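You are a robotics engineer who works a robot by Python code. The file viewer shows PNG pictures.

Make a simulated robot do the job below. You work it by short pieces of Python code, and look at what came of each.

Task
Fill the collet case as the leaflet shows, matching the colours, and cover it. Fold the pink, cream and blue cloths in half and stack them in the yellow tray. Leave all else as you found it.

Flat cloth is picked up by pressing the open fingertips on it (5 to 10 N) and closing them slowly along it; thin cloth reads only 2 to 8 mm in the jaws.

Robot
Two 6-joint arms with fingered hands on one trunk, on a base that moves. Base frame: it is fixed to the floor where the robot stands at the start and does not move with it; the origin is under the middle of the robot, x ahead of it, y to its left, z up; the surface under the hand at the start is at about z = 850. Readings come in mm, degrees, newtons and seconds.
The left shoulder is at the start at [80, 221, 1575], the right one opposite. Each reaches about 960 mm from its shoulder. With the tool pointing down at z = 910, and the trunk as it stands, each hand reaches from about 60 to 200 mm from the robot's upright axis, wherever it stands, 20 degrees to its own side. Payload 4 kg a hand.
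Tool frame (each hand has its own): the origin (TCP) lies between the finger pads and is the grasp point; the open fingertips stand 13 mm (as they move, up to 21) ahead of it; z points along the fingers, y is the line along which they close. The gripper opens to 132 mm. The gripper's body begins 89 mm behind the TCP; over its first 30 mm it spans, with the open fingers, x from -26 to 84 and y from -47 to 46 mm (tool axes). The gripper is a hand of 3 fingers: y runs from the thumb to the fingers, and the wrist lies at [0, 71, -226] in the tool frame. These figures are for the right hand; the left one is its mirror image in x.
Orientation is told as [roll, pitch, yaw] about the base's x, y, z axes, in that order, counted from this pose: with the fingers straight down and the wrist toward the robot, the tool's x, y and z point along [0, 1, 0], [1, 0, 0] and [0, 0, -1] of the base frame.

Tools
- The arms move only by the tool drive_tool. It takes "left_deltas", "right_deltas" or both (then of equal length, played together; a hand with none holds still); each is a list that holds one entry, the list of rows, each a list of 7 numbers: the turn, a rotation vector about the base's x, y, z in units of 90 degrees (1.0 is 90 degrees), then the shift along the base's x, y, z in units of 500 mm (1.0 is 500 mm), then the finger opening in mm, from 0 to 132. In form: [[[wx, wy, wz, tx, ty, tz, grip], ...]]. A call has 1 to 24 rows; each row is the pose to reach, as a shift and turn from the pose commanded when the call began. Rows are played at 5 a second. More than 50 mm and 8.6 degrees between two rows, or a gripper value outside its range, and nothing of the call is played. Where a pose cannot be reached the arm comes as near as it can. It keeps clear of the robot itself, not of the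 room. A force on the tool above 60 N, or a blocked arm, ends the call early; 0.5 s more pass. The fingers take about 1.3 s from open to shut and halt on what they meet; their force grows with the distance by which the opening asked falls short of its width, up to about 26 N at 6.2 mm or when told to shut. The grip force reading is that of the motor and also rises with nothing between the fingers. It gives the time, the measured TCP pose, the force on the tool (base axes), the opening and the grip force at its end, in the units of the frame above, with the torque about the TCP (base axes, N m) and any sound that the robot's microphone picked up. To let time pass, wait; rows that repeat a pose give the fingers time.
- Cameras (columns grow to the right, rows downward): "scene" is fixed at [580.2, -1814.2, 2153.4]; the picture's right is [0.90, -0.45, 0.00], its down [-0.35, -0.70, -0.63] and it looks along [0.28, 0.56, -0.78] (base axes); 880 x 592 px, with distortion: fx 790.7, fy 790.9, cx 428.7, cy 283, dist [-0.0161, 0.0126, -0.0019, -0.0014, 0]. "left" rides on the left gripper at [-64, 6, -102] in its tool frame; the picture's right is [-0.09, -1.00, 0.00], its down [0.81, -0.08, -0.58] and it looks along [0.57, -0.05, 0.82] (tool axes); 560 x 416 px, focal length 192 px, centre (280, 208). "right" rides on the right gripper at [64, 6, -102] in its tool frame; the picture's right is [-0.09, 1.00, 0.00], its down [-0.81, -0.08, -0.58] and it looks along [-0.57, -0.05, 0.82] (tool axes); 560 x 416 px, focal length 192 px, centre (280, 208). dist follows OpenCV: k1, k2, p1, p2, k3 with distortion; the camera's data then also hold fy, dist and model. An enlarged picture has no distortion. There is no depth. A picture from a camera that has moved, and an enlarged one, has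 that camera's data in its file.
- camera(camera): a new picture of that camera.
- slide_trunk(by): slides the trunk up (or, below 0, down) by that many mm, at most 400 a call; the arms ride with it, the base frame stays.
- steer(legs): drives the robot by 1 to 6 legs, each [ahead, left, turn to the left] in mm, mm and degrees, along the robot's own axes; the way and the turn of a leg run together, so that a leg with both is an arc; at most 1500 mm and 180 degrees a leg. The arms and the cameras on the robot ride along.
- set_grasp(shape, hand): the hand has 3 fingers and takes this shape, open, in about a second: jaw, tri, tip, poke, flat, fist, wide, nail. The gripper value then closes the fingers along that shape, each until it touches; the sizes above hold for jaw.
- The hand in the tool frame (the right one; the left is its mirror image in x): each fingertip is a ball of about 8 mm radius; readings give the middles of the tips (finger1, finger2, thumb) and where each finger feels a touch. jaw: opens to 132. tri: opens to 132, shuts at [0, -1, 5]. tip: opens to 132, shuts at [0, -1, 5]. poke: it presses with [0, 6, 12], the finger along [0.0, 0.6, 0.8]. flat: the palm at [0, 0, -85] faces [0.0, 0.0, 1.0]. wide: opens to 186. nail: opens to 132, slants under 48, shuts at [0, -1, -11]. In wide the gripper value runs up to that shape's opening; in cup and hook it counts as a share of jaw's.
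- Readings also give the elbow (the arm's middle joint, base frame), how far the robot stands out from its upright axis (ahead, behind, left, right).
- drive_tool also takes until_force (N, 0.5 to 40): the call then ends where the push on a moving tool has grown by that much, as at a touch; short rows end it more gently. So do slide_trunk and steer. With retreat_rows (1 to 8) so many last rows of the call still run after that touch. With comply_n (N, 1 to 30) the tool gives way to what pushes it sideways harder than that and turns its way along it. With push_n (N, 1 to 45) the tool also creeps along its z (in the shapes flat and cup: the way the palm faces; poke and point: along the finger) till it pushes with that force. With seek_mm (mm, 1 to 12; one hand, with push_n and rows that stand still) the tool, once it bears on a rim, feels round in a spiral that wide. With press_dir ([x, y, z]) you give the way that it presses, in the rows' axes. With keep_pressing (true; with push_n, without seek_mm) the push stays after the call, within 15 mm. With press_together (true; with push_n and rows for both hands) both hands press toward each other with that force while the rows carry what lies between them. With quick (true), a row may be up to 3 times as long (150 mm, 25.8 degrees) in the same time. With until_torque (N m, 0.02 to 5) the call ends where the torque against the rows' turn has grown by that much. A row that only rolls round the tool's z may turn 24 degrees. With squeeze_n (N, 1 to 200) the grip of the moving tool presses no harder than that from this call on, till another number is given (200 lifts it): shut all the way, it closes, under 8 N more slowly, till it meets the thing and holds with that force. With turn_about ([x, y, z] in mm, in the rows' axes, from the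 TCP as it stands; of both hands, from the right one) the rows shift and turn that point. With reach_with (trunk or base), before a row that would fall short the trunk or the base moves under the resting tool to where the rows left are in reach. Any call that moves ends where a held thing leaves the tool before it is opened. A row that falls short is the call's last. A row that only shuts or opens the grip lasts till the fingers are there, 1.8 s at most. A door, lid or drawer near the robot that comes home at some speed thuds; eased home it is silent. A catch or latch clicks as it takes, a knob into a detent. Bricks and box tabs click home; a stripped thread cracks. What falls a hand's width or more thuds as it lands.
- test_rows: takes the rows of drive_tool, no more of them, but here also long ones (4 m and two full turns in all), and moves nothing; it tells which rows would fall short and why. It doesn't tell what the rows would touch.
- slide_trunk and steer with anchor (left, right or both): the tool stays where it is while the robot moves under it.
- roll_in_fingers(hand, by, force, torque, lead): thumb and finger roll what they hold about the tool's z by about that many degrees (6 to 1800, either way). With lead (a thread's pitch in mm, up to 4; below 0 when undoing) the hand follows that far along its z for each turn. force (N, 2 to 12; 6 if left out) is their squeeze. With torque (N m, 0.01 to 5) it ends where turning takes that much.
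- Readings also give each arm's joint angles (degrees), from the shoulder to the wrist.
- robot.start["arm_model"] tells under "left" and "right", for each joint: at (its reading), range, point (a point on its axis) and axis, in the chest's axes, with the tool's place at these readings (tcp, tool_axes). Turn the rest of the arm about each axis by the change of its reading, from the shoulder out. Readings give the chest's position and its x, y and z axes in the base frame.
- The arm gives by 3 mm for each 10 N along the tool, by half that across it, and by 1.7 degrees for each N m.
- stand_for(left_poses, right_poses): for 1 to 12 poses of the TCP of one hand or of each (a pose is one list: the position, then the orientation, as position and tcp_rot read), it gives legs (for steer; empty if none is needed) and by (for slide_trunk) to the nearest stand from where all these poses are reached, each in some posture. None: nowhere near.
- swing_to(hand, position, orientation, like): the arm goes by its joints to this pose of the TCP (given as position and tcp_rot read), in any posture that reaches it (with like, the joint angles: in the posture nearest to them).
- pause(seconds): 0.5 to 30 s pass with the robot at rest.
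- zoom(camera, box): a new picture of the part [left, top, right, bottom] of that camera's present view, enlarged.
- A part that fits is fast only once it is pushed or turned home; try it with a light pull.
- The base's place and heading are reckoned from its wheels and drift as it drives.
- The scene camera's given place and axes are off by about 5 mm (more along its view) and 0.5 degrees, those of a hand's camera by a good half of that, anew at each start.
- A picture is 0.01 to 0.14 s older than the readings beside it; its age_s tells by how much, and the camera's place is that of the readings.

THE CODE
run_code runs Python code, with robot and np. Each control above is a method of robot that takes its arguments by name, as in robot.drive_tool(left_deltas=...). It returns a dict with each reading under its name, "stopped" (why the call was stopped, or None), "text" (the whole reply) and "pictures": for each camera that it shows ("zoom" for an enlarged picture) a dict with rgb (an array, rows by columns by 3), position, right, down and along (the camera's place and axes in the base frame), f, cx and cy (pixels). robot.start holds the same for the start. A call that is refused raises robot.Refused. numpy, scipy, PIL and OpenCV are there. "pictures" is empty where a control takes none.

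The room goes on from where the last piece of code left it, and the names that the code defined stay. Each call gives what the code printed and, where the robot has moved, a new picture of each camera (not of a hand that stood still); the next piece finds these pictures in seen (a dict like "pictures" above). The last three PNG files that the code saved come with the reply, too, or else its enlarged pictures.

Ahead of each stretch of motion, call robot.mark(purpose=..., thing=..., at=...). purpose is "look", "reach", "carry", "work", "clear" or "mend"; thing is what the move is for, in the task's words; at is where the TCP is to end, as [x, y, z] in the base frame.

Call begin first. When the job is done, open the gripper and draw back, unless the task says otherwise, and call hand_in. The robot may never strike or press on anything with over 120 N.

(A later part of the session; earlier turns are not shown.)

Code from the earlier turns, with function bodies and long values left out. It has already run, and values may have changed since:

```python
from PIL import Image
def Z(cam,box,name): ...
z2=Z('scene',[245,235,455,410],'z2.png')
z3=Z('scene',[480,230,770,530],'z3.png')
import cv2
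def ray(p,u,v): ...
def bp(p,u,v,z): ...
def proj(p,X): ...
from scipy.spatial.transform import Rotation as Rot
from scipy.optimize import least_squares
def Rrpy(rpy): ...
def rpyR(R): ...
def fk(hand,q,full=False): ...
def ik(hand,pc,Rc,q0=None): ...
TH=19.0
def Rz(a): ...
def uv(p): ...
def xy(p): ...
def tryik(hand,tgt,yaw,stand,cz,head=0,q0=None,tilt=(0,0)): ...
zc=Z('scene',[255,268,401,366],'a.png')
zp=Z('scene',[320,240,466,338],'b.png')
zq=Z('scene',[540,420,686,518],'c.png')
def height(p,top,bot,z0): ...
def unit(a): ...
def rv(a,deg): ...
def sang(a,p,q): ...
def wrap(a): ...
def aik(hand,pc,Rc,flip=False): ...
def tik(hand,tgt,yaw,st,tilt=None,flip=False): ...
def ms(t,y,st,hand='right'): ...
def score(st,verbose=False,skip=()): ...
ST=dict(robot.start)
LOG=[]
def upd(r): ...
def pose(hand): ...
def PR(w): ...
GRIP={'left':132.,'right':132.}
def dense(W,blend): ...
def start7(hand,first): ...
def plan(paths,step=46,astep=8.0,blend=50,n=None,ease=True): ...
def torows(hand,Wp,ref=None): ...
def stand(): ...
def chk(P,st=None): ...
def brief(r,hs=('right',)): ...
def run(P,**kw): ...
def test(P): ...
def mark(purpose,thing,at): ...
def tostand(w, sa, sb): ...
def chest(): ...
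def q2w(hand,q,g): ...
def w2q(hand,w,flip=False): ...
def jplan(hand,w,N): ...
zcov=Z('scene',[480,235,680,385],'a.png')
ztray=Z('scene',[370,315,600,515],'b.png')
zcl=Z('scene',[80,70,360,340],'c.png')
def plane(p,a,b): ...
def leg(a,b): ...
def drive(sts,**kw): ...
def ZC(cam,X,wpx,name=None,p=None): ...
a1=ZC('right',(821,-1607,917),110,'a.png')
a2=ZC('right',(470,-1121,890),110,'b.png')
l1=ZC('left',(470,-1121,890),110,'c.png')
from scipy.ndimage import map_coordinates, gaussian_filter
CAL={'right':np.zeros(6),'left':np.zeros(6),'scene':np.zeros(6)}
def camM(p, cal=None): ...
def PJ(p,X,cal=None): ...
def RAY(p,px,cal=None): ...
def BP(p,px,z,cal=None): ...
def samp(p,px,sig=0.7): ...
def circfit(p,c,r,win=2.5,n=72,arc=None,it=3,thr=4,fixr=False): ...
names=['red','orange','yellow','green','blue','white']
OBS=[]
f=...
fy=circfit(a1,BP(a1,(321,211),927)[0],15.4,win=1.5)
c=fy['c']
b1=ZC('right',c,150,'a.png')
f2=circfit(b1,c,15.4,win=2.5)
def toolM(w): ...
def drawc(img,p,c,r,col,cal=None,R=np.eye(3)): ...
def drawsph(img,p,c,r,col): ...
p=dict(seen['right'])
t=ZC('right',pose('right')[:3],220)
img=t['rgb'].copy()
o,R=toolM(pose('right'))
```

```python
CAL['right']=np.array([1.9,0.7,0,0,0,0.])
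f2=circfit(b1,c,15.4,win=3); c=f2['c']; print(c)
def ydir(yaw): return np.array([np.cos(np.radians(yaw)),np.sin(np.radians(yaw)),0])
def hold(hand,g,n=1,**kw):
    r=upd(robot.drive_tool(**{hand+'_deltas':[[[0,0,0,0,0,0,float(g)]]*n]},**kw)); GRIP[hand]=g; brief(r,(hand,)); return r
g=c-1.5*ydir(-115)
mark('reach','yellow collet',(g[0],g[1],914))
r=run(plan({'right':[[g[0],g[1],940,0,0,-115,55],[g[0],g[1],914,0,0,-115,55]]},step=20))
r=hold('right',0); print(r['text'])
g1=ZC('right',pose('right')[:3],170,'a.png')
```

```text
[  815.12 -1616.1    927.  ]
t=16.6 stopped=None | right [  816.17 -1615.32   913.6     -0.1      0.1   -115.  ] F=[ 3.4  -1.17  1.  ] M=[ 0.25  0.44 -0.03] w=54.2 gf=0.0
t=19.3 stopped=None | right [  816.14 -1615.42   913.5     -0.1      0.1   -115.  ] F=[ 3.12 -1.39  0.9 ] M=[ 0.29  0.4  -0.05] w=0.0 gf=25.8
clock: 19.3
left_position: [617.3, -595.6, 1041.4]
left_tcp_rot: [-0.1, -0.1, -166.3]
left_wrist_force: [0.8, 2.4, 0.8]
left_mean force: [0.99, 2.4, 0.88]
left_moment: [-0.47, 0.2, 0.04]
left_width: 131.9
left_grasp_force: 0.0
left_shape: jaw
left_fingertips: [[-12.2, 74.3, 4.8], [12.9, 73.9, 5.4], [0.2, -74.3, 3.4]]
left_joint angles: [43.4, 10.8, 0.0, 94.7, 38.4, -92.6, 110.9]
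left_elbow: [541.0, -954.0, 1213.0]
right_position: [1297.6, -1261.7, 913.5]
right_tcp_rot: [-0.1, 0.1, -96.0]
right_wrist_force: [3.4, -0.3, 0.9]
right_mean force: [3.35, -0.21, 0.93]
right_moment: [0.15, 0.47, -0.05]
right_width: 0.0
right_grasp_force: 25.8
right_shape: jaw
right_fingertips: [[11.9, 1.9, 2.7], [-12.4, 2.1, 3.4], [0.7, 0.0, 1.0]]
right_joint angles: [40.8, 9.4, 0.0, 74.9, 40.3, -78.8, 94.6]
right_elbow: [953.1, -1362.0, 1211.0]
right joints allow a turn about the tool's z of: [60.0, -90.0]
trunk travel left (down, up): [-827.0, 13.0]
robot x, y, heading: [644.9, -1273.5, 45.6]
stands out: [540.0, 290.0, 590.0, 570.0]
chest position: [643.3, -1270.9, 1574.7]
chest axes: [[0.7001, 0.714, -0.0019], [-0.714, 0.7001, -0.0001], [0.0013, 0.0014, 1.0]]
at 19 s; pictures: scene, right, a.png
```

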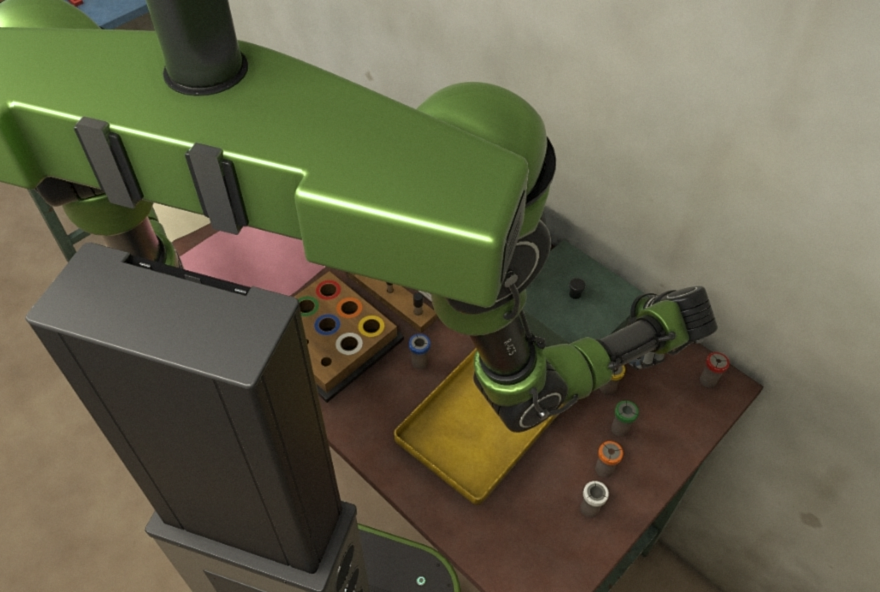

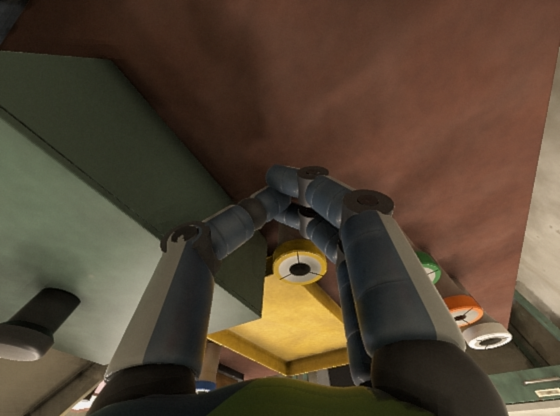

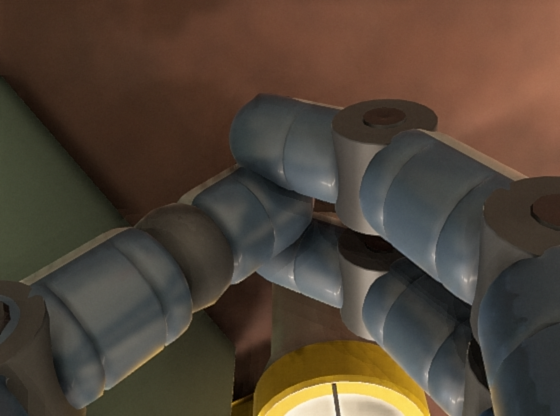

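```python
p=dict(seen['right']); p['cam']='right'
X=BP(p,(300,268),927)[0]; print(X)
g2=ZC('right',X,120,'a.png'); f3=circfit(g2,X,15.4,win=4); print(f3['c'],f3['r'],f3['rms'],f3['n'])
o,R=toolM(pose('right')); print('in tool',R.T@(f3['c']-o))
s=ZC('scene',(780,-1600,900),150,'b.png')
print(LOG[-1])
```

```text
[  764.15 -1603.13   927.  ]
[  764.32 -1603.08   927.  ] 17.317379258109543 0.3701128042246943 49
in tool [-52.2   10.69 -13.43]
clock: 16.6
left_position: [617.2, -595.5, 1041.4]
left_tcp_rot: [-0.1, -0.1, -166.3]
left_wrist_force: [0.8, 2.4, 0.8]
left_moment: [-0.45, 0.21, 0.04]
left_width: 131.9
left_grasp_force: 0.0
left_shape: jaw
left_fingertips: [[-12.2, 74.3, 4.8], [12.9, 73.9, 5.4], [0.2, -74.3, 3.4]]
left_joint angles: [43.4, 10.8, 0.0, 94.7, 38.4, -92.6, 110.9]
left_elbow: [541.0, -954.0, 1213.0]
right_position: [1297.6, -1261.6, 913.6]
right_tcp_rot: [-0.1, 0.1, -96.0]
right_wrist_force: [3.6, 0.0, 1.0]
right_moment: [0.09, 0.5, -0.03]
right_width: 54.2
right_grasp_force: 0.0
right_shape: jaw
right_fingertips: [[12.3, 34.1, 4.5], [-12.5, 35.1, 4.8], [-0.5, -36.1, 3.9]]
right_joint angles: [40.8, 9.4, 0.0, 74.9, 40.3, -78.8, 94.6]
right_elbow: [953.1, -1362.0, 1211.0]
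right joints allow a turn about the tool's z of: [60.0, -90.0]
trunk travel left (down, up): [-827.0, 13.0]
robot x, y, heading: [644.9, -1273.5, 45.6]
stands out: [540.0, 290.0, 590.0, 570.0]
chest position: [643.3, -1270.8, 1574.7]
chest axes: [[0.7001, 0.714, -0.0019], [-0.714, 0.7001, -0.0001], [0.0013, 0.0014, 1.0]]
at 19 s; pictures: a.png, b.png
```

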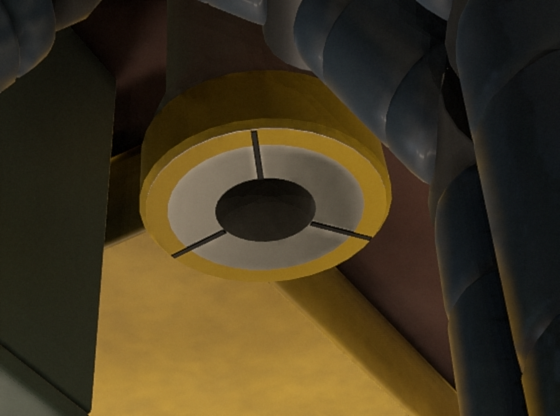

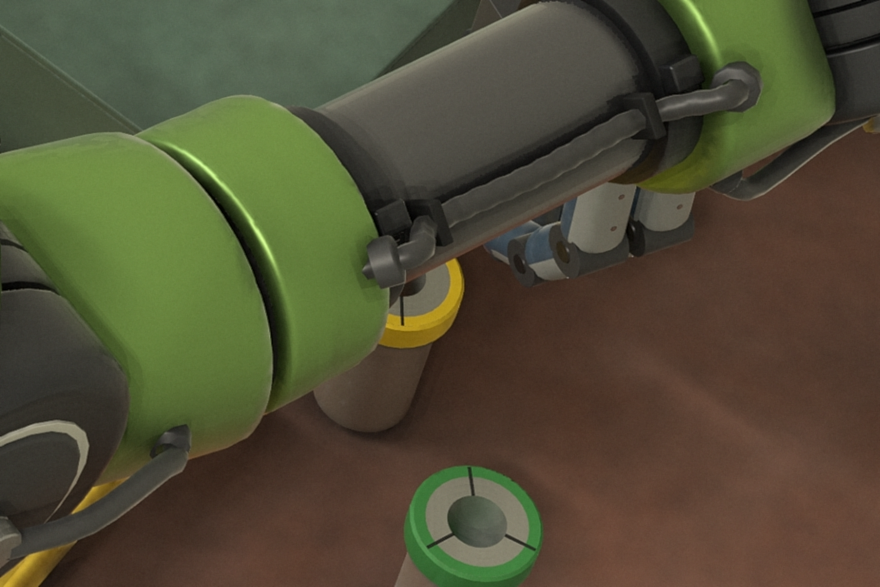

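```python
X=BP(g2,(265,210),927)[0]; f3=circfit(g2,X,15.4,win=1.5); print(f3['c'],f3['r'],f3['rms'],f3['n'])
fb=circfit(g2,X,7.7,win=1.5); print('bore',fb['c'],fb['r'],fb['rms'])
fb=circfit(b1,c,8,win=1.5); print('bore b1',fb['c'],fb['r'],fb['rms'])
def silh(p,px,c):
    o,d=RAY(p,px); n=np.cross(d,[0,0,1.]); n/=np.linalg.norm(n,axis=1)[:,None]; return n@(np.array(c)-o)
print('body',silh(b1,[(221,105),(333,105)],c),'collar',silh(b1,[(183,200),(371,200)],c))
img=b1['rgb'].copy()
for z,rr in [(927,19.5),(917,20),(860,16.5),(862,16.5)]: drawc(img,b1,[c[0],c[1],z],rr,(0,255,255))
Image.fromarray(np.hstack([b1['rgb'][20:310,150:400],img[20:310,150:400]])).resize((1500,870),Image.BICUBIC).save('a.png')
img=g2['rgb'].copy(); cc=f3['c']
for z,rr in [(927,15.4),(927,19.5),(917,20),(860,16.5)]: drawc(img,g2,[cc[0],cc[1],z],rr,(0,255,255))
Image.fromarray(img).resize((1120,832),Image.BICUBIC).save('b.png')
```

```text
[  762.59 -1602.11   927.  ] 15.43637364808248 0.06849623662608542 71
bore [  762.68 -1602.17   927.  ] 7.86922918580636 0.05225480417397615
bore b1 [  815.17 -1616.13   927.  ] 7.828493023052969 0.04070308909580272
body [-15.66  15.74] collar [-19.26  19.35]
at 19 s; pictures: a.png, b.png
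```

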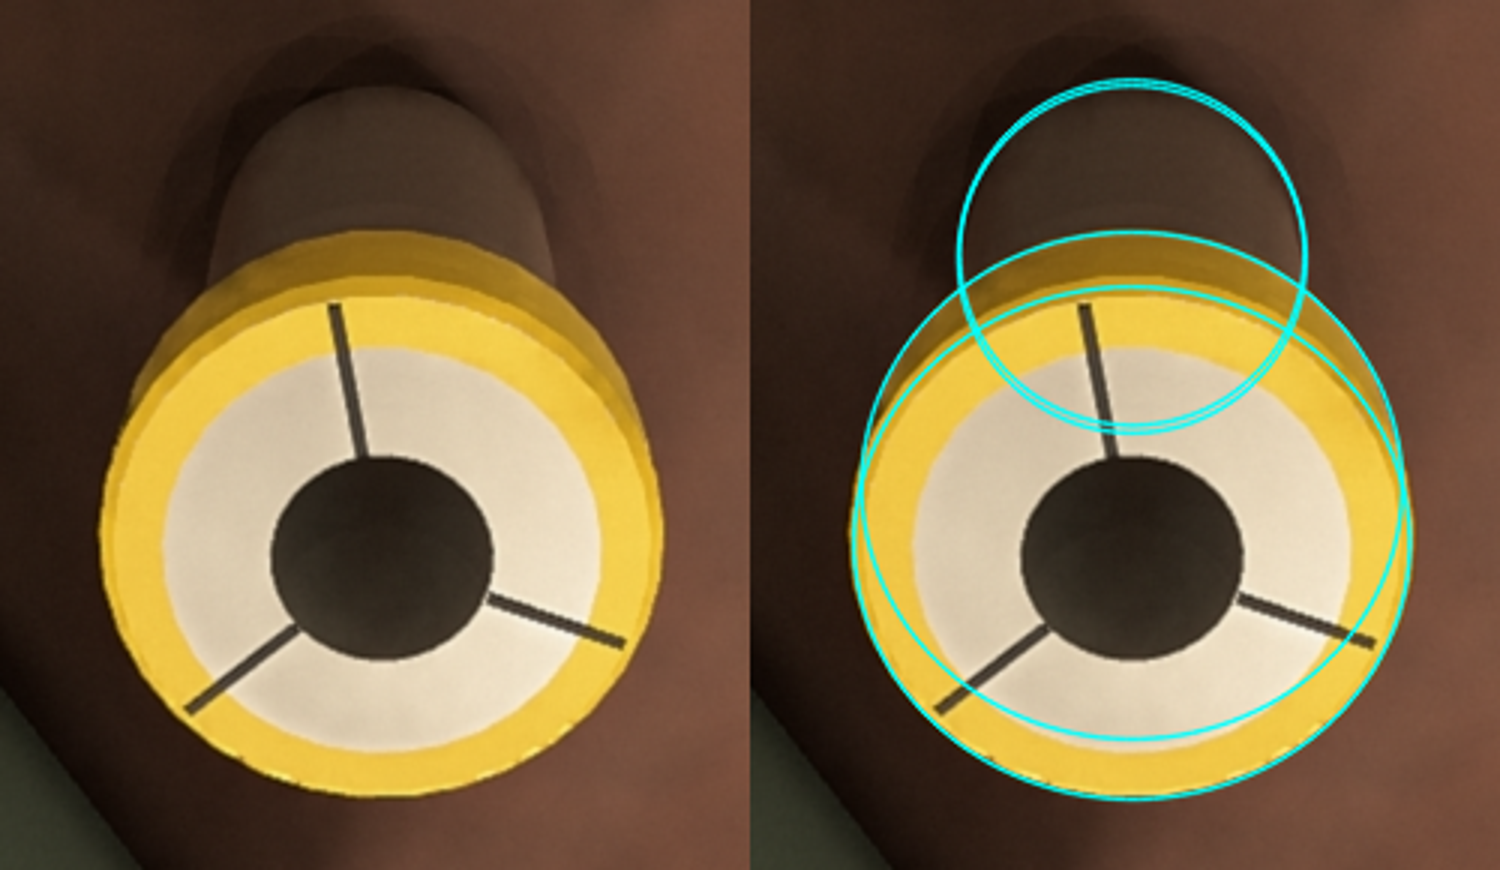

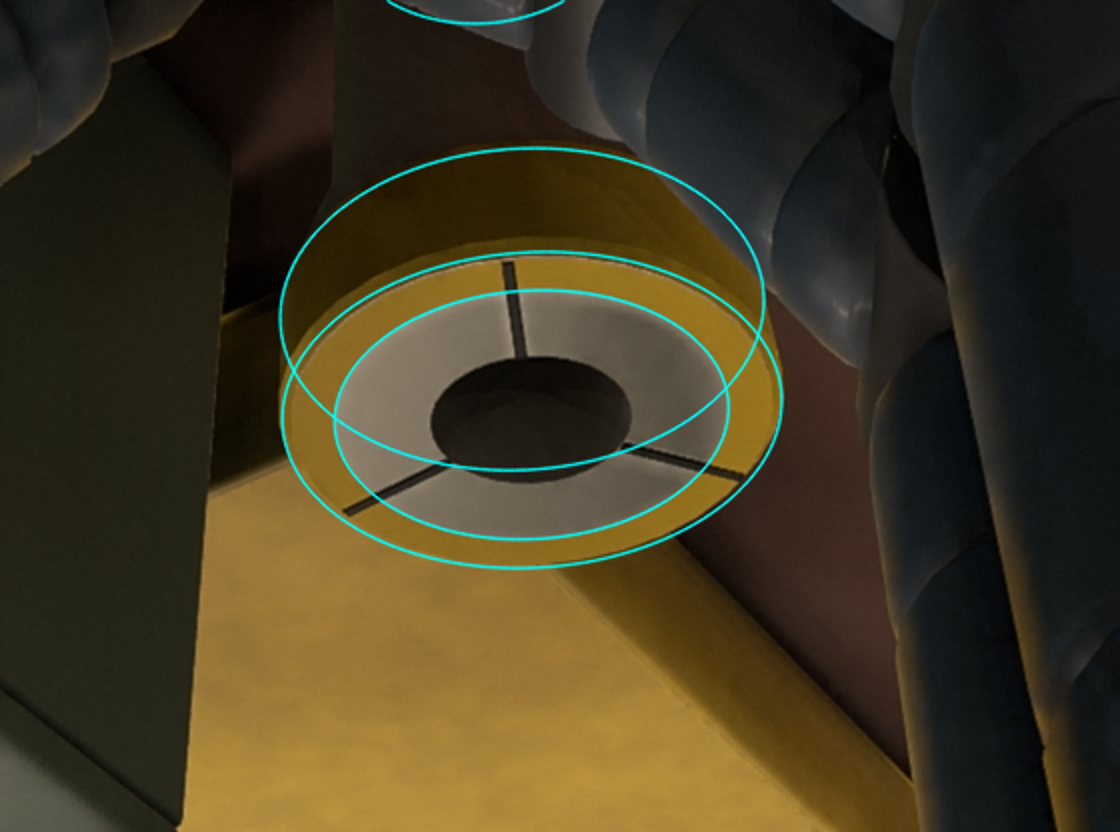

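```python
OBS.append((g2,'top_yellow2',f3['px']))
c=f3['c']; yw=-160; g=c-1.5*ydir(yw); w0=pose('right')
P=plan({'right':[[w0[0],w0[1],955,0,0,-118,25],[g[0],g[1],962,0,0,yw,52],[g[0],g[1],910.5,0,0,yw,52]]},step=22,blend=18); chk(P); print(P['right'])
mark('mend','yellow collet',(g[0],g[1],910.5))
r=run(P)
g3=ZC('right',c,170,'a.png'); f4=circfit(g3,c,15.4,win=3); o,R=toolM(pose('right')); print(f4['c'],f4['r'],f4['rms'],'in tool',R.T@(f4['c']-o),ST['right_fingertips'])
```

```text
right 10 rows; min joint margin 27.7, min reach margin 113.9 end q [ 35.49  -6.2    0.    91.91  23.17 -51.97 142.28]
[[  816.14 -1615.42   925.2     -0.07     0.07  -115.85     7.05]
 [  814.61 -1615.01   946.29    -0.02     0.02  -118.58    20.42]
 [  805.73 -1612.66   955.49    -0.       0.    -126.31    29.84]
 [  796.21 -1610.14   957.68     0.       0.    -134.05    35.32]
 [  786.61 -1607.59   958.96     0.       0.    -141.79    40.29]
 [  777.   -1605.05   959.94     0.       0.    -149.53    45.27]
 [  767.4  -1602.5    955.97     0.       0.    -157.26    50.24]
 [  764.   -1601.6    936.03     0.       0.    -160.      52.  ]
 [  764.   -1601.6    919.01     0.       0.    -160.      52.  ]
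 [  764.   -1601.6    910.5      0.       0.    -160.      52.  ]]
t=22.6 stopped=None | right [  764.1  -1600.36   910.9      0.1     -0.1   -160.  ] F=[ 3.49 -1.84  1.  ] M=[ 0.39  0.48 -0.05] w=51.2 gf=0.1
[  760.85 -1602.81   927.  ] 15.363084723847875 0.034233933891893616 in tool [  1.22   3.93 -16.09] [[11.1, 34.0, 4.8], [-11.6, 34.1, 4.4], [0.1, -34.9, 3.7]]
at 23 s; pictures: scene, right, a.png
```

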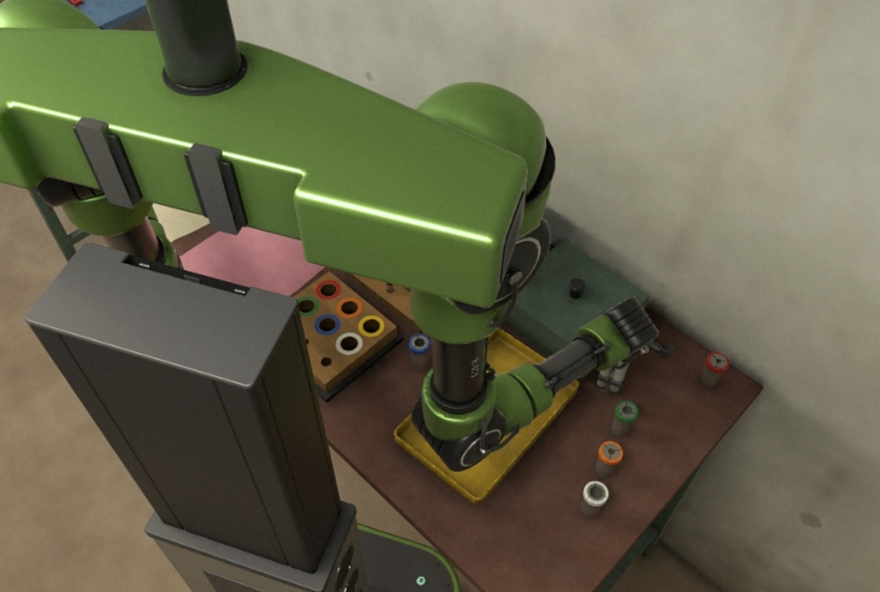

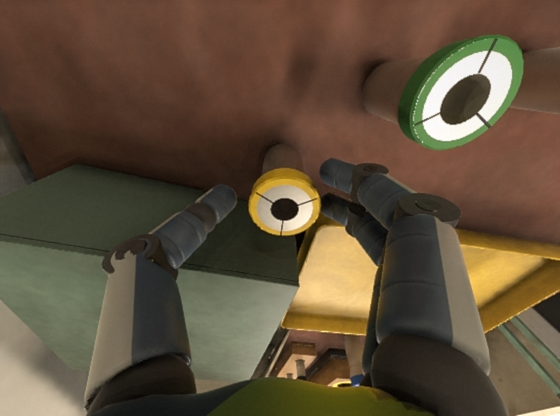

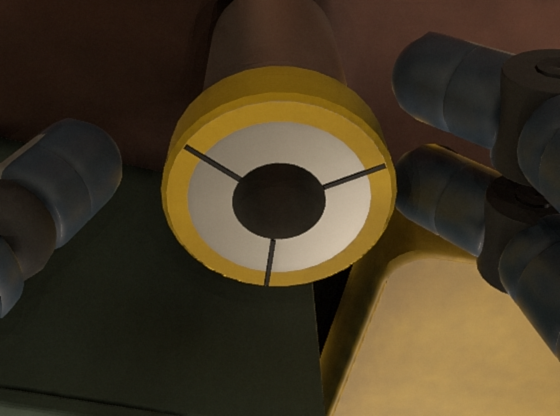

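```python
OBS.append((g3,'top_yellow2',f4['px']))
w=pose('right'); w[:3]+=2.0*ydir(-160); w[2]=909.5; w[3:]=[0,0,-160]
r=run({'right':np.array([np.r_[w,44],np.r_[w,37],np.r_[w,31]])})
def tipsinfo(r): print([l for l in r['text'].split('\n') if l.startswith('right') and ('tip' in l or 'touch' in l or 'feel' in l) or 'sound' in l])
tipsinfo(r)
g4=ZC('right',c,170,'a.png'); f4=circfit(g4,c,15.4,win=3); o,R=toolM(pose('right')); print(f4['c'],f4['r'],f4['rms'],'in tool',R.T@(f4['c']-o))
```

```text
t=24.3 stopped=None | right [  762.95 -1601.55   909.4     -0.1      0.3   -160.  ] F=[ 3.37 -1.27  0.4 ] M=[ 0.29  0.48 -0.09] w=30.5 gf=4.7
['right_fingertips: [[12.1, 21.5, 4.7], [-12.3, 23.6, 5.3], [0.0, -21.9, 3.5]]', 'right_touch: [[7.9, 17.6, 2.8], [-8.0, 18.2, 3.0], [0.2, -15.0, 0.8]]']
[  760.84 -1603.31   927.  ] 15.313890813282828 0.033320842722346804 in tool [  0.9    2.5  -17.61]
at 24 s; pictures: scene, right, a.png
```

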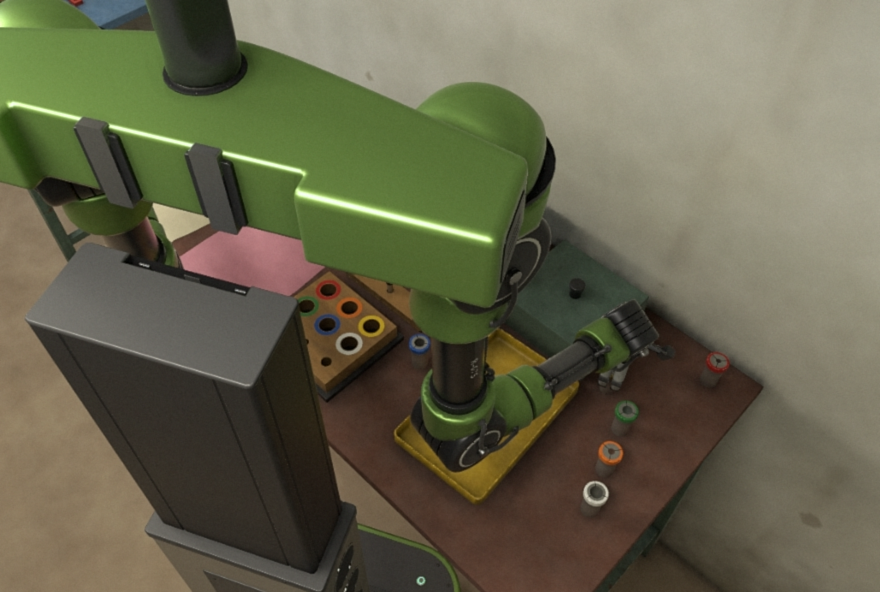

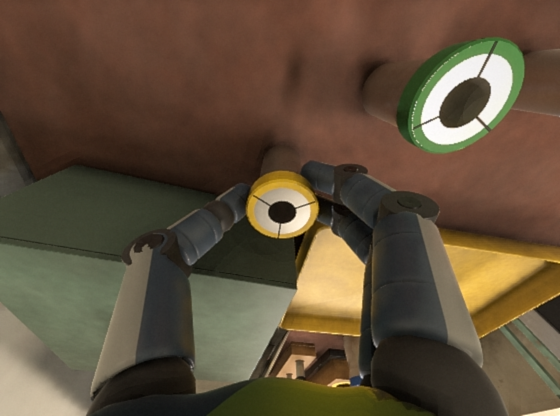

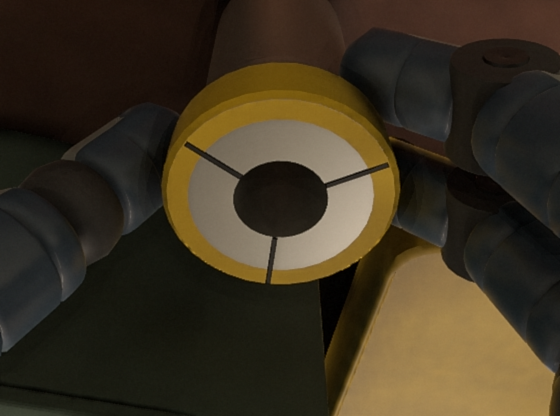

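```python
r=hold('right',27.9,2); tipsinfo(r)
def inhand(name=None):
    o,R=toolM(pose('right')); X=o+R@np.array([0.9,2.5,-17.6]); z=ZC('right',X,170,name); f=circfit(z,X,15.35,win=3)
    t=R.T@(f['c']-o); print('in tool',t,'r',round(f['r'],2),'rms',round(f['rms'],3)); return z,f
g5,f5=inhand('a.png')
```

```text
t=25.3 stopped=None | right [  762.83 -1601.61   909.      -0.1      0.2   -160.  ] F=[ 3.66 -1.05  0.8 ] M=[ 0.27  0.49 -0.08] w=30.4 gf=11.2
['right_fingertips: [[12.1, 21.5, 4.7], [-12.3, 22.6, 5.3], [0.0, -21.9, 3.5]]', 'right_touch: [[8.0, 16.7, 3.4], [-9.1, 18.2, 2.9], [-0.8, -15.1, 1.3]]']
in tool [  0.69   2.41 -17.6 ] r 15.38 rms 0.039
at 25 s; pictures: scene, a.png
```

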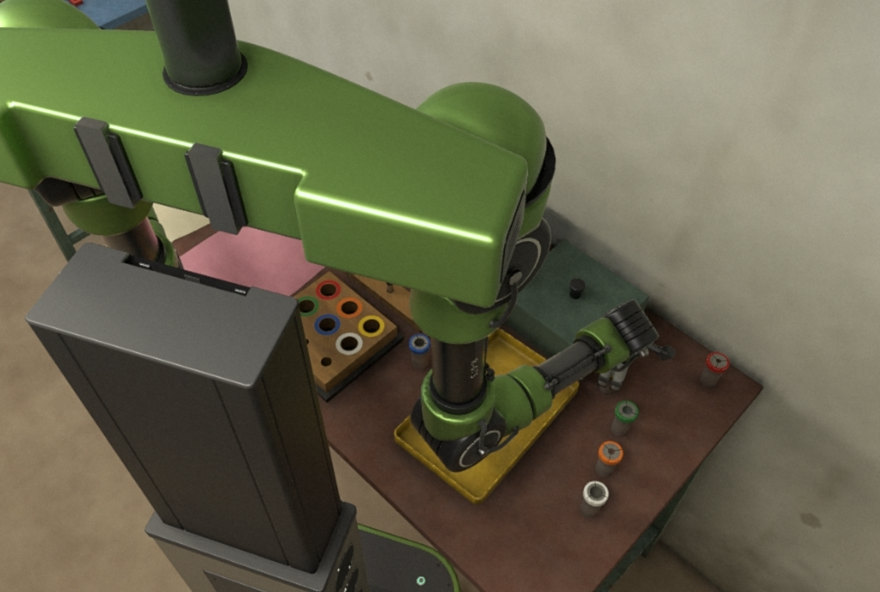

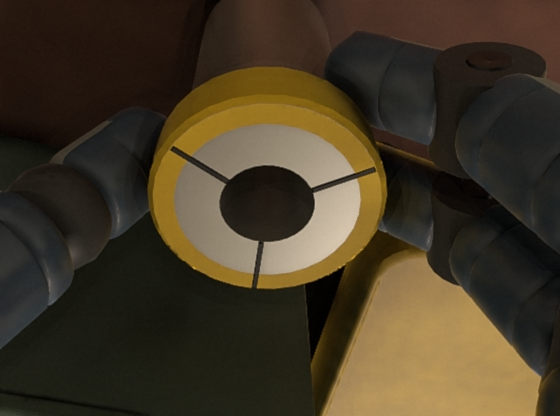

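```python
mark('carry','yellow collet',(522,-1198,922))
w=pose('right')
r=run(plan({'right':[[w[0],w[1],945,0,0,-160,27.9]]},step=14)); tipsinfo(r)
g6,f6=inhand('a.png')
```

```text
t=26.7 stopped=None | right [  762.67 -1601.45   945.3      0.2     -0.2   -160.  ] F=[ 3.53 -1.43 -4.  ] M=[ 0.33  0.46 -0.1 ] w=29.5 gf=10.6
['right_fingertips: [[12.1, 21.5, 4.7], [-12.3, 22.6, 5.3], [0.0, -20.9, 2.8]]', 'right_touch: [[8.9, 17.3, 2.9], [-9.0, 18.9, 3.5], [0.3, -14.8, 1.0]]']
in tool [  0.67   2.87 -17.6 ] r 15.29 rms 0.053
at 27 s; pictures: scene, right, a.png
```

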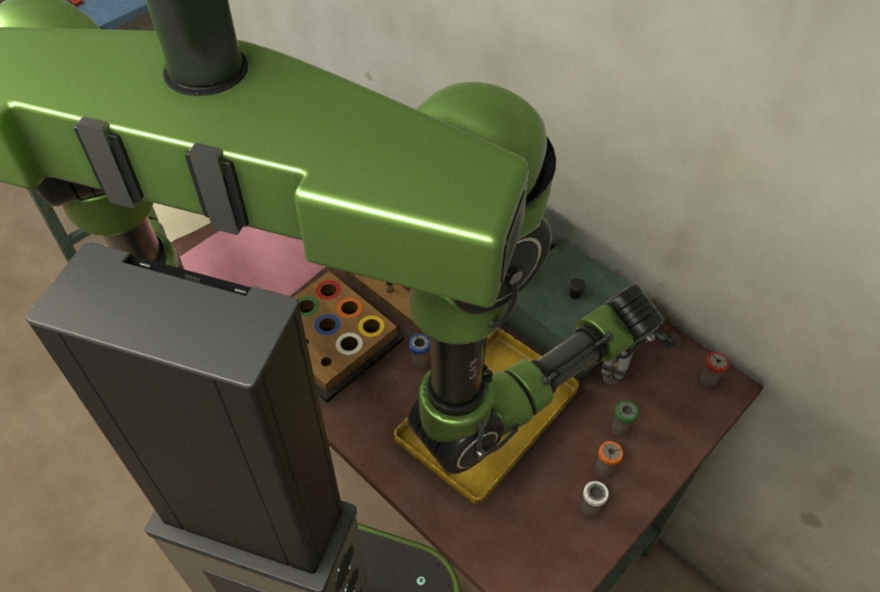

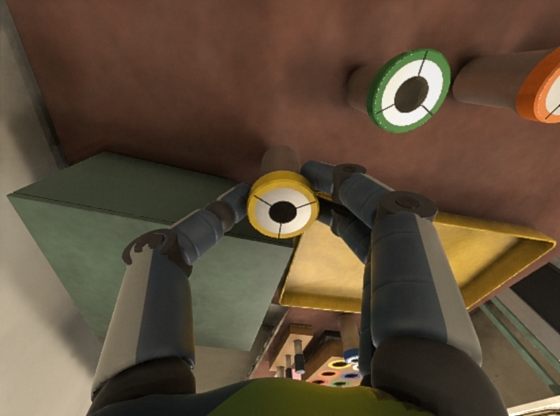

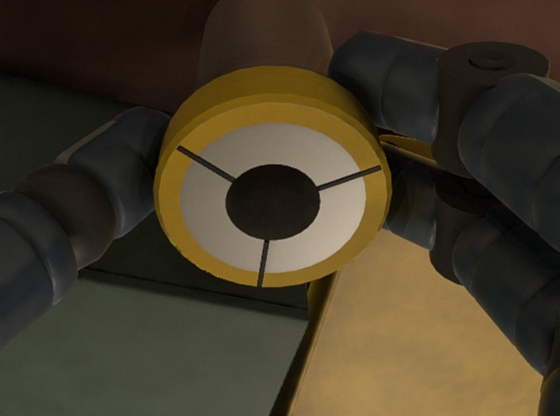

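```python
p=dict(seen['right']); p['cam']='right'
EST={}
def topfit(name,X,wpx=130,save=None,cam='right',r0=15.38,win=3.5,keep=True):
    z=ZC(cam,X,wpx,save); f=circfit(z,X,r0,win=win)
    if f is None: print(name,'no fit'); return None
    print(name,f['c'],'r',round(f['r'],2),'rms',round(f['rms'],3),f['n'])
    if abs(f['r']-r0)<.6 and f['rms']<.12:
        EST[name]=f['c']
        if keep: OBS.append((z,'top_'+name,f['px']))
    return f
topfit('green',BP(p,(411,93),927)[0],win=2.5)
P=plan({'right':[[760,-1598,1000,0,0,-155,27.9],[600,-1440,1005,0,0,-105,27.9],[522,-1200,1005,0,0,-45,27.9],[522,-1198,975,0,0,-45,27.9]]},step=42,blend=[35,120,30]); chk(P)
r=run(P); tipsinfo(r)
h1=ZC('right',(522,-1198,900),170,'a.png'); hl=ZC('left',(490,-1160,915),110,'b.png')
```

```text
green [  706.04 -1671.34   927.  ] r 15.33 rms 0.034 72
right 17 rows; min joint margin 25.8, min reach margin 182.6 end q [-31.09   0.55   0.    95.63  39.07 -86.76 103.79]
t=30.7 stopped=None | right [  521.85 -1197.54   975.      -0.5      0.3    -45.2 ] F=[ 2.3 -1.  -3.1] M=[ 0.22  0.27 -0.06] w=29.5 gf=7.4
['right_fingertips: [[12.1, 21.5, 4.7], [-12.3, 22.6, 5.3], [0.4, -22.2, 3.5]]', 'right_touch: [[7.9, 16.9, 2.3], [-8.8, 17.4, 3.5], [0.1, -15.7, 2.3]]']
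at 31 s; pictures: scene, right, a.png, b.png
```

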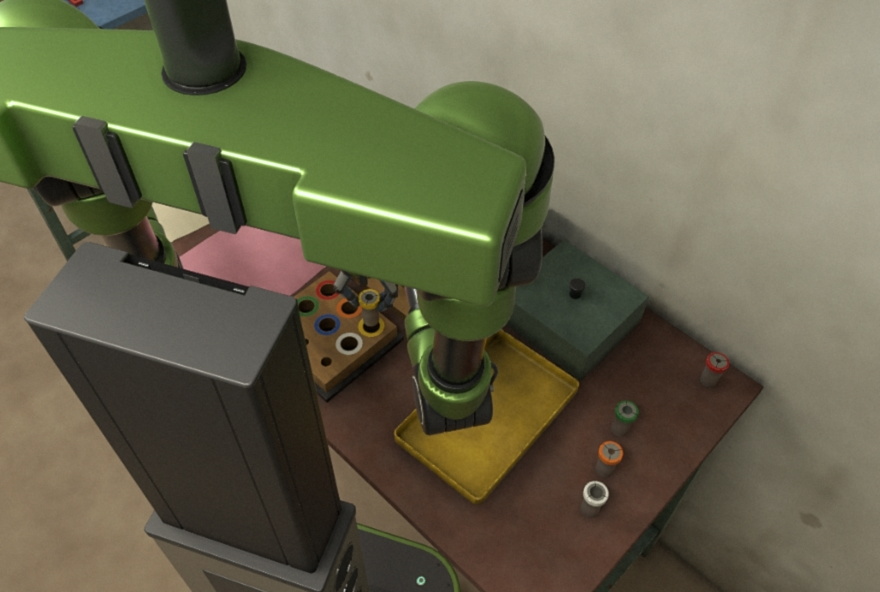

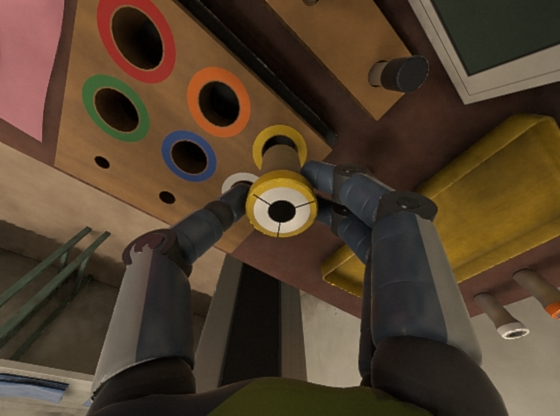

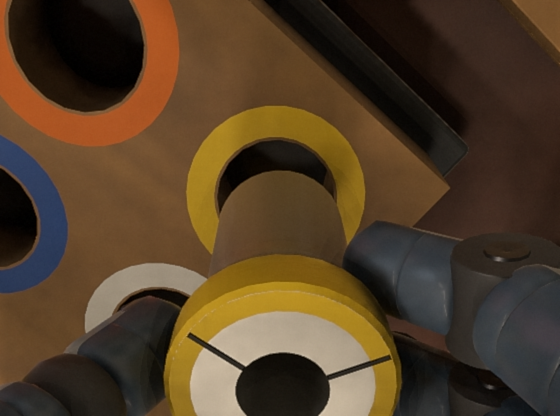

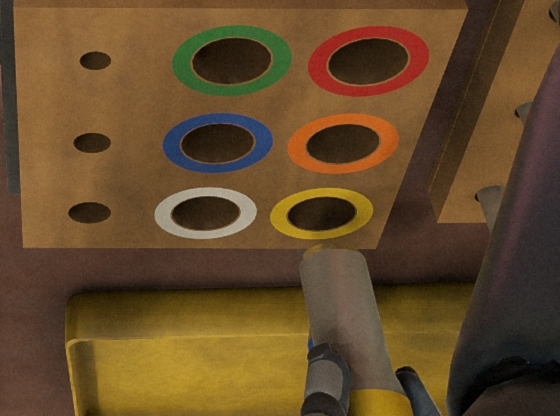

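```python
p=dict(seen['right']); p['cam']='right'
RING={}
for k,q in {'red':(136,37),'orange':(219,102),'green':(116,108),'blue':(189,156),'yellow':(280,151)}.items():
    X=BP(p,q,900)[0]; z=ZC('right',X,150,p=p); f=circfit(z,X,25.5,win=4); print(k,f['c'],round(f['r'],2),round(f['rms'],3),f['n'])
    OBS.append((z,'ring_'+k,f['px'])); RING[k]=f['c']
f=circfit(h1,RING['yellow'],17.1,win=.8,arc=(-20,110)); print('hole',f['c'],f['r'],f['n'])
for k,q in {'s':(102,162),'m':(167,197)}.items():
    X=BP(p,q,900)[0]; z=ZC('right',X,100,p=p); f=circfit(z,X,7 if k=='s' else 9,win=3); print(k,f['c'],round(f['r'],2),round(f['rms'],3),f['n']); RING[k]=f['c']
g7,f7=inhand(); w=pose('right')
fb=circfit(h1,[w[0]+1.7,w[1]-1.7,w[2]-48],16,win=2.5,arc=(-25,115),fixr=False); print('bottom',fb['c'],fb['r'],fb['rms'],fb['n']); print('top',f7['c'])
img=h1['rgb'].copy(); drawc(img,h1,fb['c'],fb['r'],(0,255,255)); drawc(img,h1,RING['yellow'],17.1,(255,0,255))
Image.fromarray(img[80:330,160:400]).resize((960,1000),Image.BICUBIC).save('a.png')
s=ZC('scene',(525,-1190,935),146,'b.png')
```

```text
red [  523.41 -1070.08   900.  ] 25.22 0.045 54
orange [  523.61 -1133.61   900.  ] 25.29 0.039 72
green [  465.67 -1070.15   900.  ] 25.24 0.048 72
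blue [  465.84 -1133.75   900.  ] 25.29 0.042 72
yellow [  523.8  -1197.24   900.  ] 25.33 0.074 54
hole [  524.91 -1196.94   900.  ] 16.339350676005314 62
s [  407.93 -1070.36   900.  ] 6.67 0.028 72
m [  408.04 -1134.     900.  ] 8.65 0.032 72
in tool [  2.31   2.86 -17.61] r 15.27 rms 0.052
bottom [  525.77 -1197.26   927.  ] 15.499574177651544 0.053419629162056136 67
top [  525.68 -1197.9    992.58]
at 31 s; pictures: a.png, b.png
```

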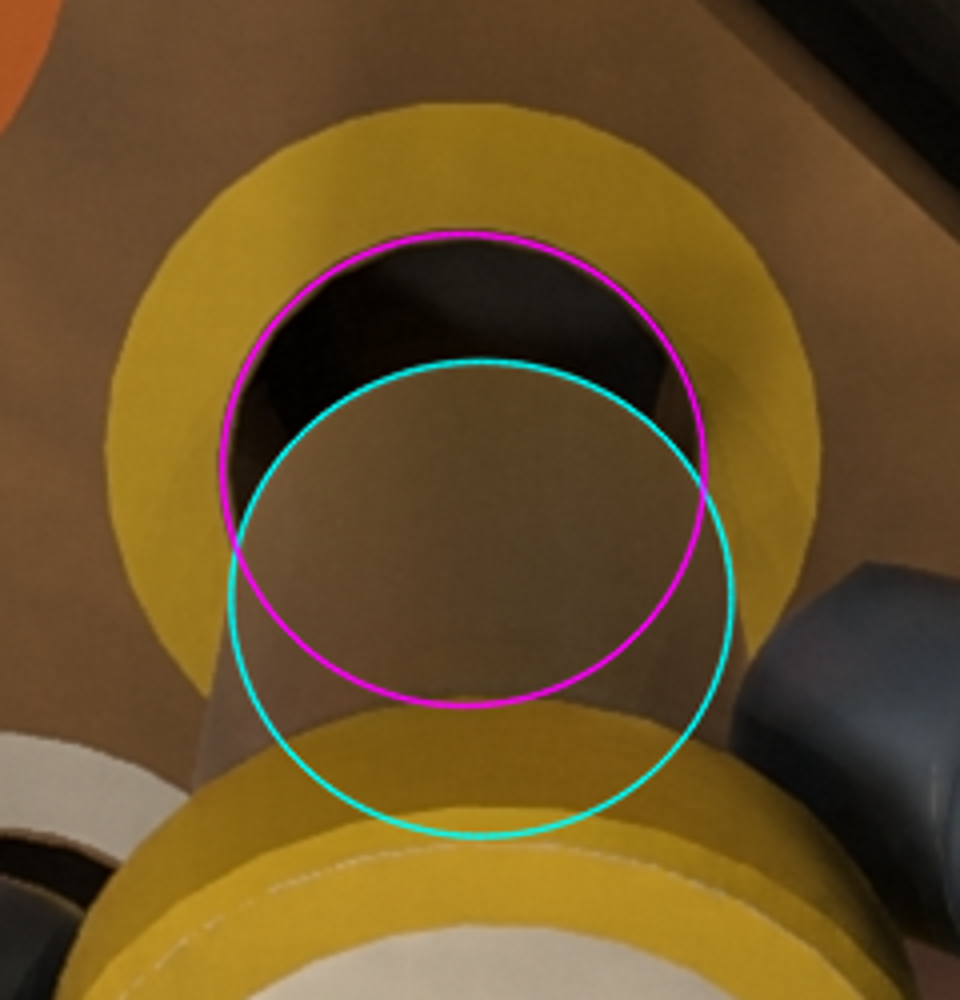

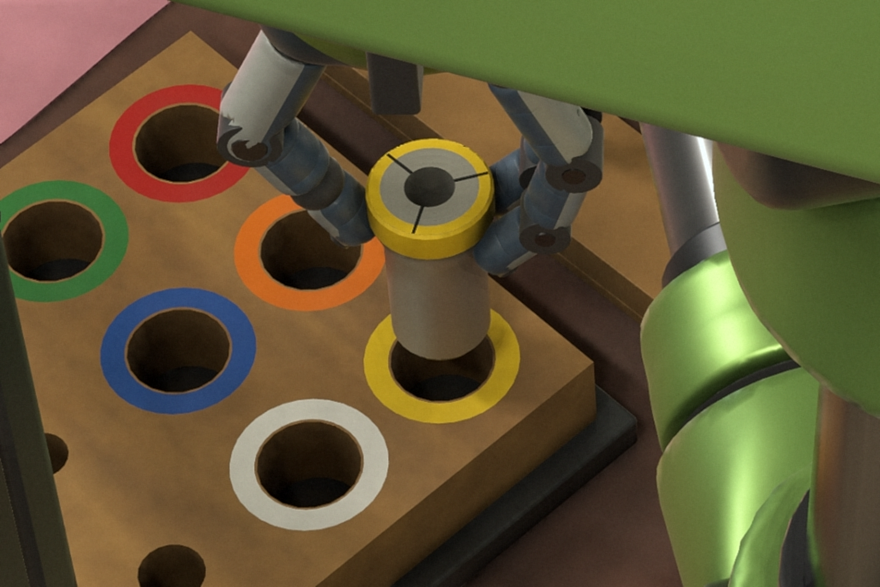

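```python
GRID={'red':(1,1),'orange':(1,0),'yellow':(1,-1),'green':(0,1),'blue':(0,0),'white':(0,-1),'s':(-1,1),'m':(-1,0),'l':(-1,-1)}
def BA(verbose=True):
    tops=sorted({o[1] for o in OBS if o[1].startswith('top_')})
    vkey=lambda p: tuple(np.round(p['tcp'],0)) if p['cam']=='right' else None
    views=sorted({vkey(o[0]) for o in OBS if o[0]['cam']=='right'})
    x0=np.r_[CAL['right'],CAL['left'],CAL['scene'],466,-1134,899,0,58,64,25.4,927,15.38,np.zeros(2*len(tops)+6*len(views))]
    n0=27
    for i,t in enumerate(tops):
        o=[o for o in OBS if o[1]==t][0]; x0[n0+2*i:n0+2*i+2]=BP(o[0],o[2],927).mean(0)[:2]
    n1=n0+2*len(tops)
    def f(x):
        res=[]
        for p,nm,px in OBS:
            cal={'right':x[0:6],'left':x[6:12],'scene':x[12:18]}[p['cam']]
            o,d=RAY(p,px[::3],cal)
            if p['cam']=='right':
                e=x[n1+6*views.index(vkey(p)):][:6]; Re=Rot.from_rotvec(np.radians(e[3:])).as_matrix(); t=p['tcp'][:3]
                o=t+e[:3]+Re@(o-t); d=d@Re.T
            if nm.startswith('ring_'):
                g=GRID[nm[5:]]; c=x[18:21]+Rz(x[21])@np.array([g[0]*x[22],g[1]*x[23],0]); rr=x[24]
            else:
                i=tops.index(nm); c=np.r_[x[n0+2*i:n0+2*i+2],x[25]]; rr=x[26]
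            X=o+d*((c[2]-o[2])/d[:,2])[:,None]
            sig=0.1+np.linalg.norm(c-o)*(0.0003 if p['cam']!='scene' else 0.00003)
            res.append((np.linalg.norm((X-c)[:,:2],axis=1)-rr)/sig)
        res+= [(x[0:3]-[1.5,.5,0])/2,x[3:6]/.2,x[6:9]/2.5,x[9:12]/.25,x[12:15]/25,x[15:18]/1.]
        e=x[n1:].reshape(-1,6); res+=[e[:,:3].ravel()/.5,e[:,3:].ravel()/.1]
        return np.concatenate(res)
    s=least_squares(f,x0,loss='soft_l1',f_scale=2,x_scale='jac'); x=s.x
    cov=np.linalg.inv(s.jac.T@s.jac); sd=np.sqrt(np.diag(cov))
    CAL['right'],CAL['left'],CAL['scene']=x[0:6].copy(),x[6:12].copy(),x[12:18].copy()
    global CASE,ZTOP,RTOP
    CASE=x[18:25].copy(); ZTOP=x[25]; RTOP=x[26]
    if verbose:
        print('right',x[:6],sd[:6]); print('left',x[6:12]); print('scene',x[12:18]); print('case',x[18:25],sd[18:25]); print('top z,r',x[25:27],sd[25:27])
        for i,t in enumerate(tops): print(t,x[n0+2*i:n0+2*i+2])
        for i,v in enumerate(views): print(np.array(v),x[n1+6*i:n1+6*i+6])
        print('rms',np.sqrt(np.mean(s.fun**2)))
    return x
def hole(k): g=GRID[k]; return CASE[:3]+Rz(CASE[3])@np.array([g[0]*CASE[4],g[1]*CASE[5],0])
x=BA()
print({k:hole(k) for k in GRID})
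```

```text
right [1.96 1.77 2.03 0.24 0.01 0.04] [0.78 1.2  1.55 0.07 0.08 0.1 ]
left [ 0.92 -1.01 -2.48  0.13  0.22 -0.4 ]
scene [10.42  2.24 -0.35 -0.13 -0.21 -0.12]
case [  464.58 -1134.59   897.92     0.17    57.98    63.98    25.4 ] [0.83 0.85 1.82 0.1  0.12 0.13 0.05]
top z,r [924.93  15.47] [1.91 0.07]
top_green [  704.89 -1669.95]
top_yellow [  813.44 -1615.31]
top_yellow2 [  760.36 -1600.9 ]
[  522. -1198.   975.    -0.     0.   -45.] [ 0.1  -0.09  0.03  0.03  0.01 -0.01]
[  763. -1601.   945.     0.    -0.  -160.] [ 0.    0.    0.06 -0.   -0.01  0.  ]
[  764. -1600.   911.     0.    -0.  -160.] [ 0.16 -0.15 -0.05 -0.    0.    0.  ]
[  804. -1613.  1052.     0.     0.  -125.] [ 0.02 -0.02  0.06 -0.01  0.01  0.01]
[  816. -1615.   914.    -0.     0.  -115.] [-0.16  0.15  0.   -0.04 -0.02 -0.  ]
[  817. -1616.   964.     0.    -0.  -115.] [-0.16  0.03 -0.15 -0.   -0.    0.  ]
rms 0.4402164553644414
{'red': array([  522.37, -1070.44,   897.92]), 'orange': array([  522.56, -1134.42,   897.92]), 'yellow': array([  522.75, -1198.39,   897.92]), 'green': array([  464.39, -1070.61,   897.92]), 'blue': array([  464.58, -1134.59,   897.92]), 'white': array([  464.77, -1198.56,   897.92]), 's': array([  406.4 , -1070.78,   897.92]), 'm': array([  406.59, -1134.76,   897.92]), 'l': array([  406.78, -1198.74,   897.92])}
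at 31 s; pictures: none, as the robot has not moved
```

```python
def edge_along(p,Xs,thr=2.0,sig=.8):
    px=PJ(p,Xs); v=samp(p,px,sig)
    if np.isnan(v).any(): return None
    g=np.linalg.norm(np.diff(v,axis=0),axis=1); i=g.argmax(); ppm=np.linalg.norm(px[1]-px[0])
    if g[i]/ppm<thr or i in (0,len(g)-1): return None
    m=g>0.6*g[i]; lo=hi=i
    while lo>0 and m[lo-1]: lo-=1
    while hi<len(g)-1 and m[hi+1]: hi+=1
    j=np.average(np.arange(lo,hi+1)+.5,weights=g[lo:hi+1]-.6*g[i]+1e-9); k=np.arange(len(px))
    return [np.interp(j,k,px[:,0]),np.interp(j,k,px[:,1])]
def cylfit(pics,B,r,hs,a=(0,0,1.),win=2.5,save=None,tiltprior=3.0,freer=False):
    B=np.array(B,float); a=unit(a)
    for it in range(3):
        D=[]
        for p,h in zip(pics,hs):
            o,_=camM(p); E=[]
            for t in np.linspace(h[0],h[1],24):
                C=B+a*t; v=C-o; v-=a*(v@a); L=np.linalg.norm(v); v/=L; n=np.cross(a,v)
                for sg in (-1,1):
                    m=sg*n*np.sqrt(1-(r/L)**2)-v*r/L; w_=win if it==0 else win*.6
                    e=edge_along(p,C+np.outer(r+np.linspace(-w_,w_,41),m))
                    if e is not None: E.append(e)
            D.append(np.array(E))
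        def f(x):
            b=np.r_[x[:2],B[2]]; aa=unit([x[2],x[3],1]); res=[]
            for p,E in zip(pics,D):
                if not len(E): continue
                o,d=RAY(p,E); n=np.cross(d,aa); n/=np.linalg.norm(n,axis=1)[:,None]; res.append(np.abs(n@(b-o))-(x[4] if freer else r))
            res.append(np.degrees(x[2:4])/tiltprior*.2); res.append([(x[4]-r)*.01])
            return np.concatenate(res)
        s=least_squares(f,np.r_[B[:2],a[:2]/a[2],r],loss='cauchy',f_scale=.2); B[:2]=s.x[:2]; a=unit([s.x[2],s.x[3],1])
        if freer: r=s.x[4]
    print('bottom',B,'tilt deg',np.degrees(s.x[2:4]),'r',round(r,2),'n',[len(E) for E in D],'med',round(np.median(np.abs(s.fun)),3))
    if save:
        ims=[]
        for p,E in zip(pics,D):
            img=p['rgb'].copy(); drawc(img,p,B,r,(0,255,255))
            for e in E: cv2.circle(img,(int(round(e[0])),int(round(e[1]))),1,(255,0,0),-1)
            c=PJ(p,B+a*15)[0].astype(int); H,W=img.shape[:2]; x0=int(np.clip(c[0]-130,0,W-260)); y0=int(np.clip(c[1]-150,0,H-300)); ims.append(img[y0:y0+300,x0:x0+260])
        im=np.hstack(ims); Image.fromarray(im).resize((im.shape[1]*2,600),Image.BICUBIC).save(save)
    return B,a
w=pose('right')
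B,a=cylfit([h1,hl,s],[524.5,-1198.5,924],16,[(4,28),(3,30),(4,38)],save='a.png',freer=True)
f=circfit(g7,[525,-1198,990.5],15.47,win=2); print(f['c'],f['r'])
print('hole',hole('yellow'),'tcp',w)
```

```text
bottom [  523.34 -1199.28   924.  ] tilt deg [ 0.38 -0.36] r 16.01 n [42, 46, 42] med 0.129
[  523.98 -1199.4    990.5 ] 15.385892472656124
hole [  522.75 -1198.39   897.92] tcp [  521.85 -1197.54   975.      -0.5      0.3    -45.2 ]
at 31 s; pictures: a.png
```

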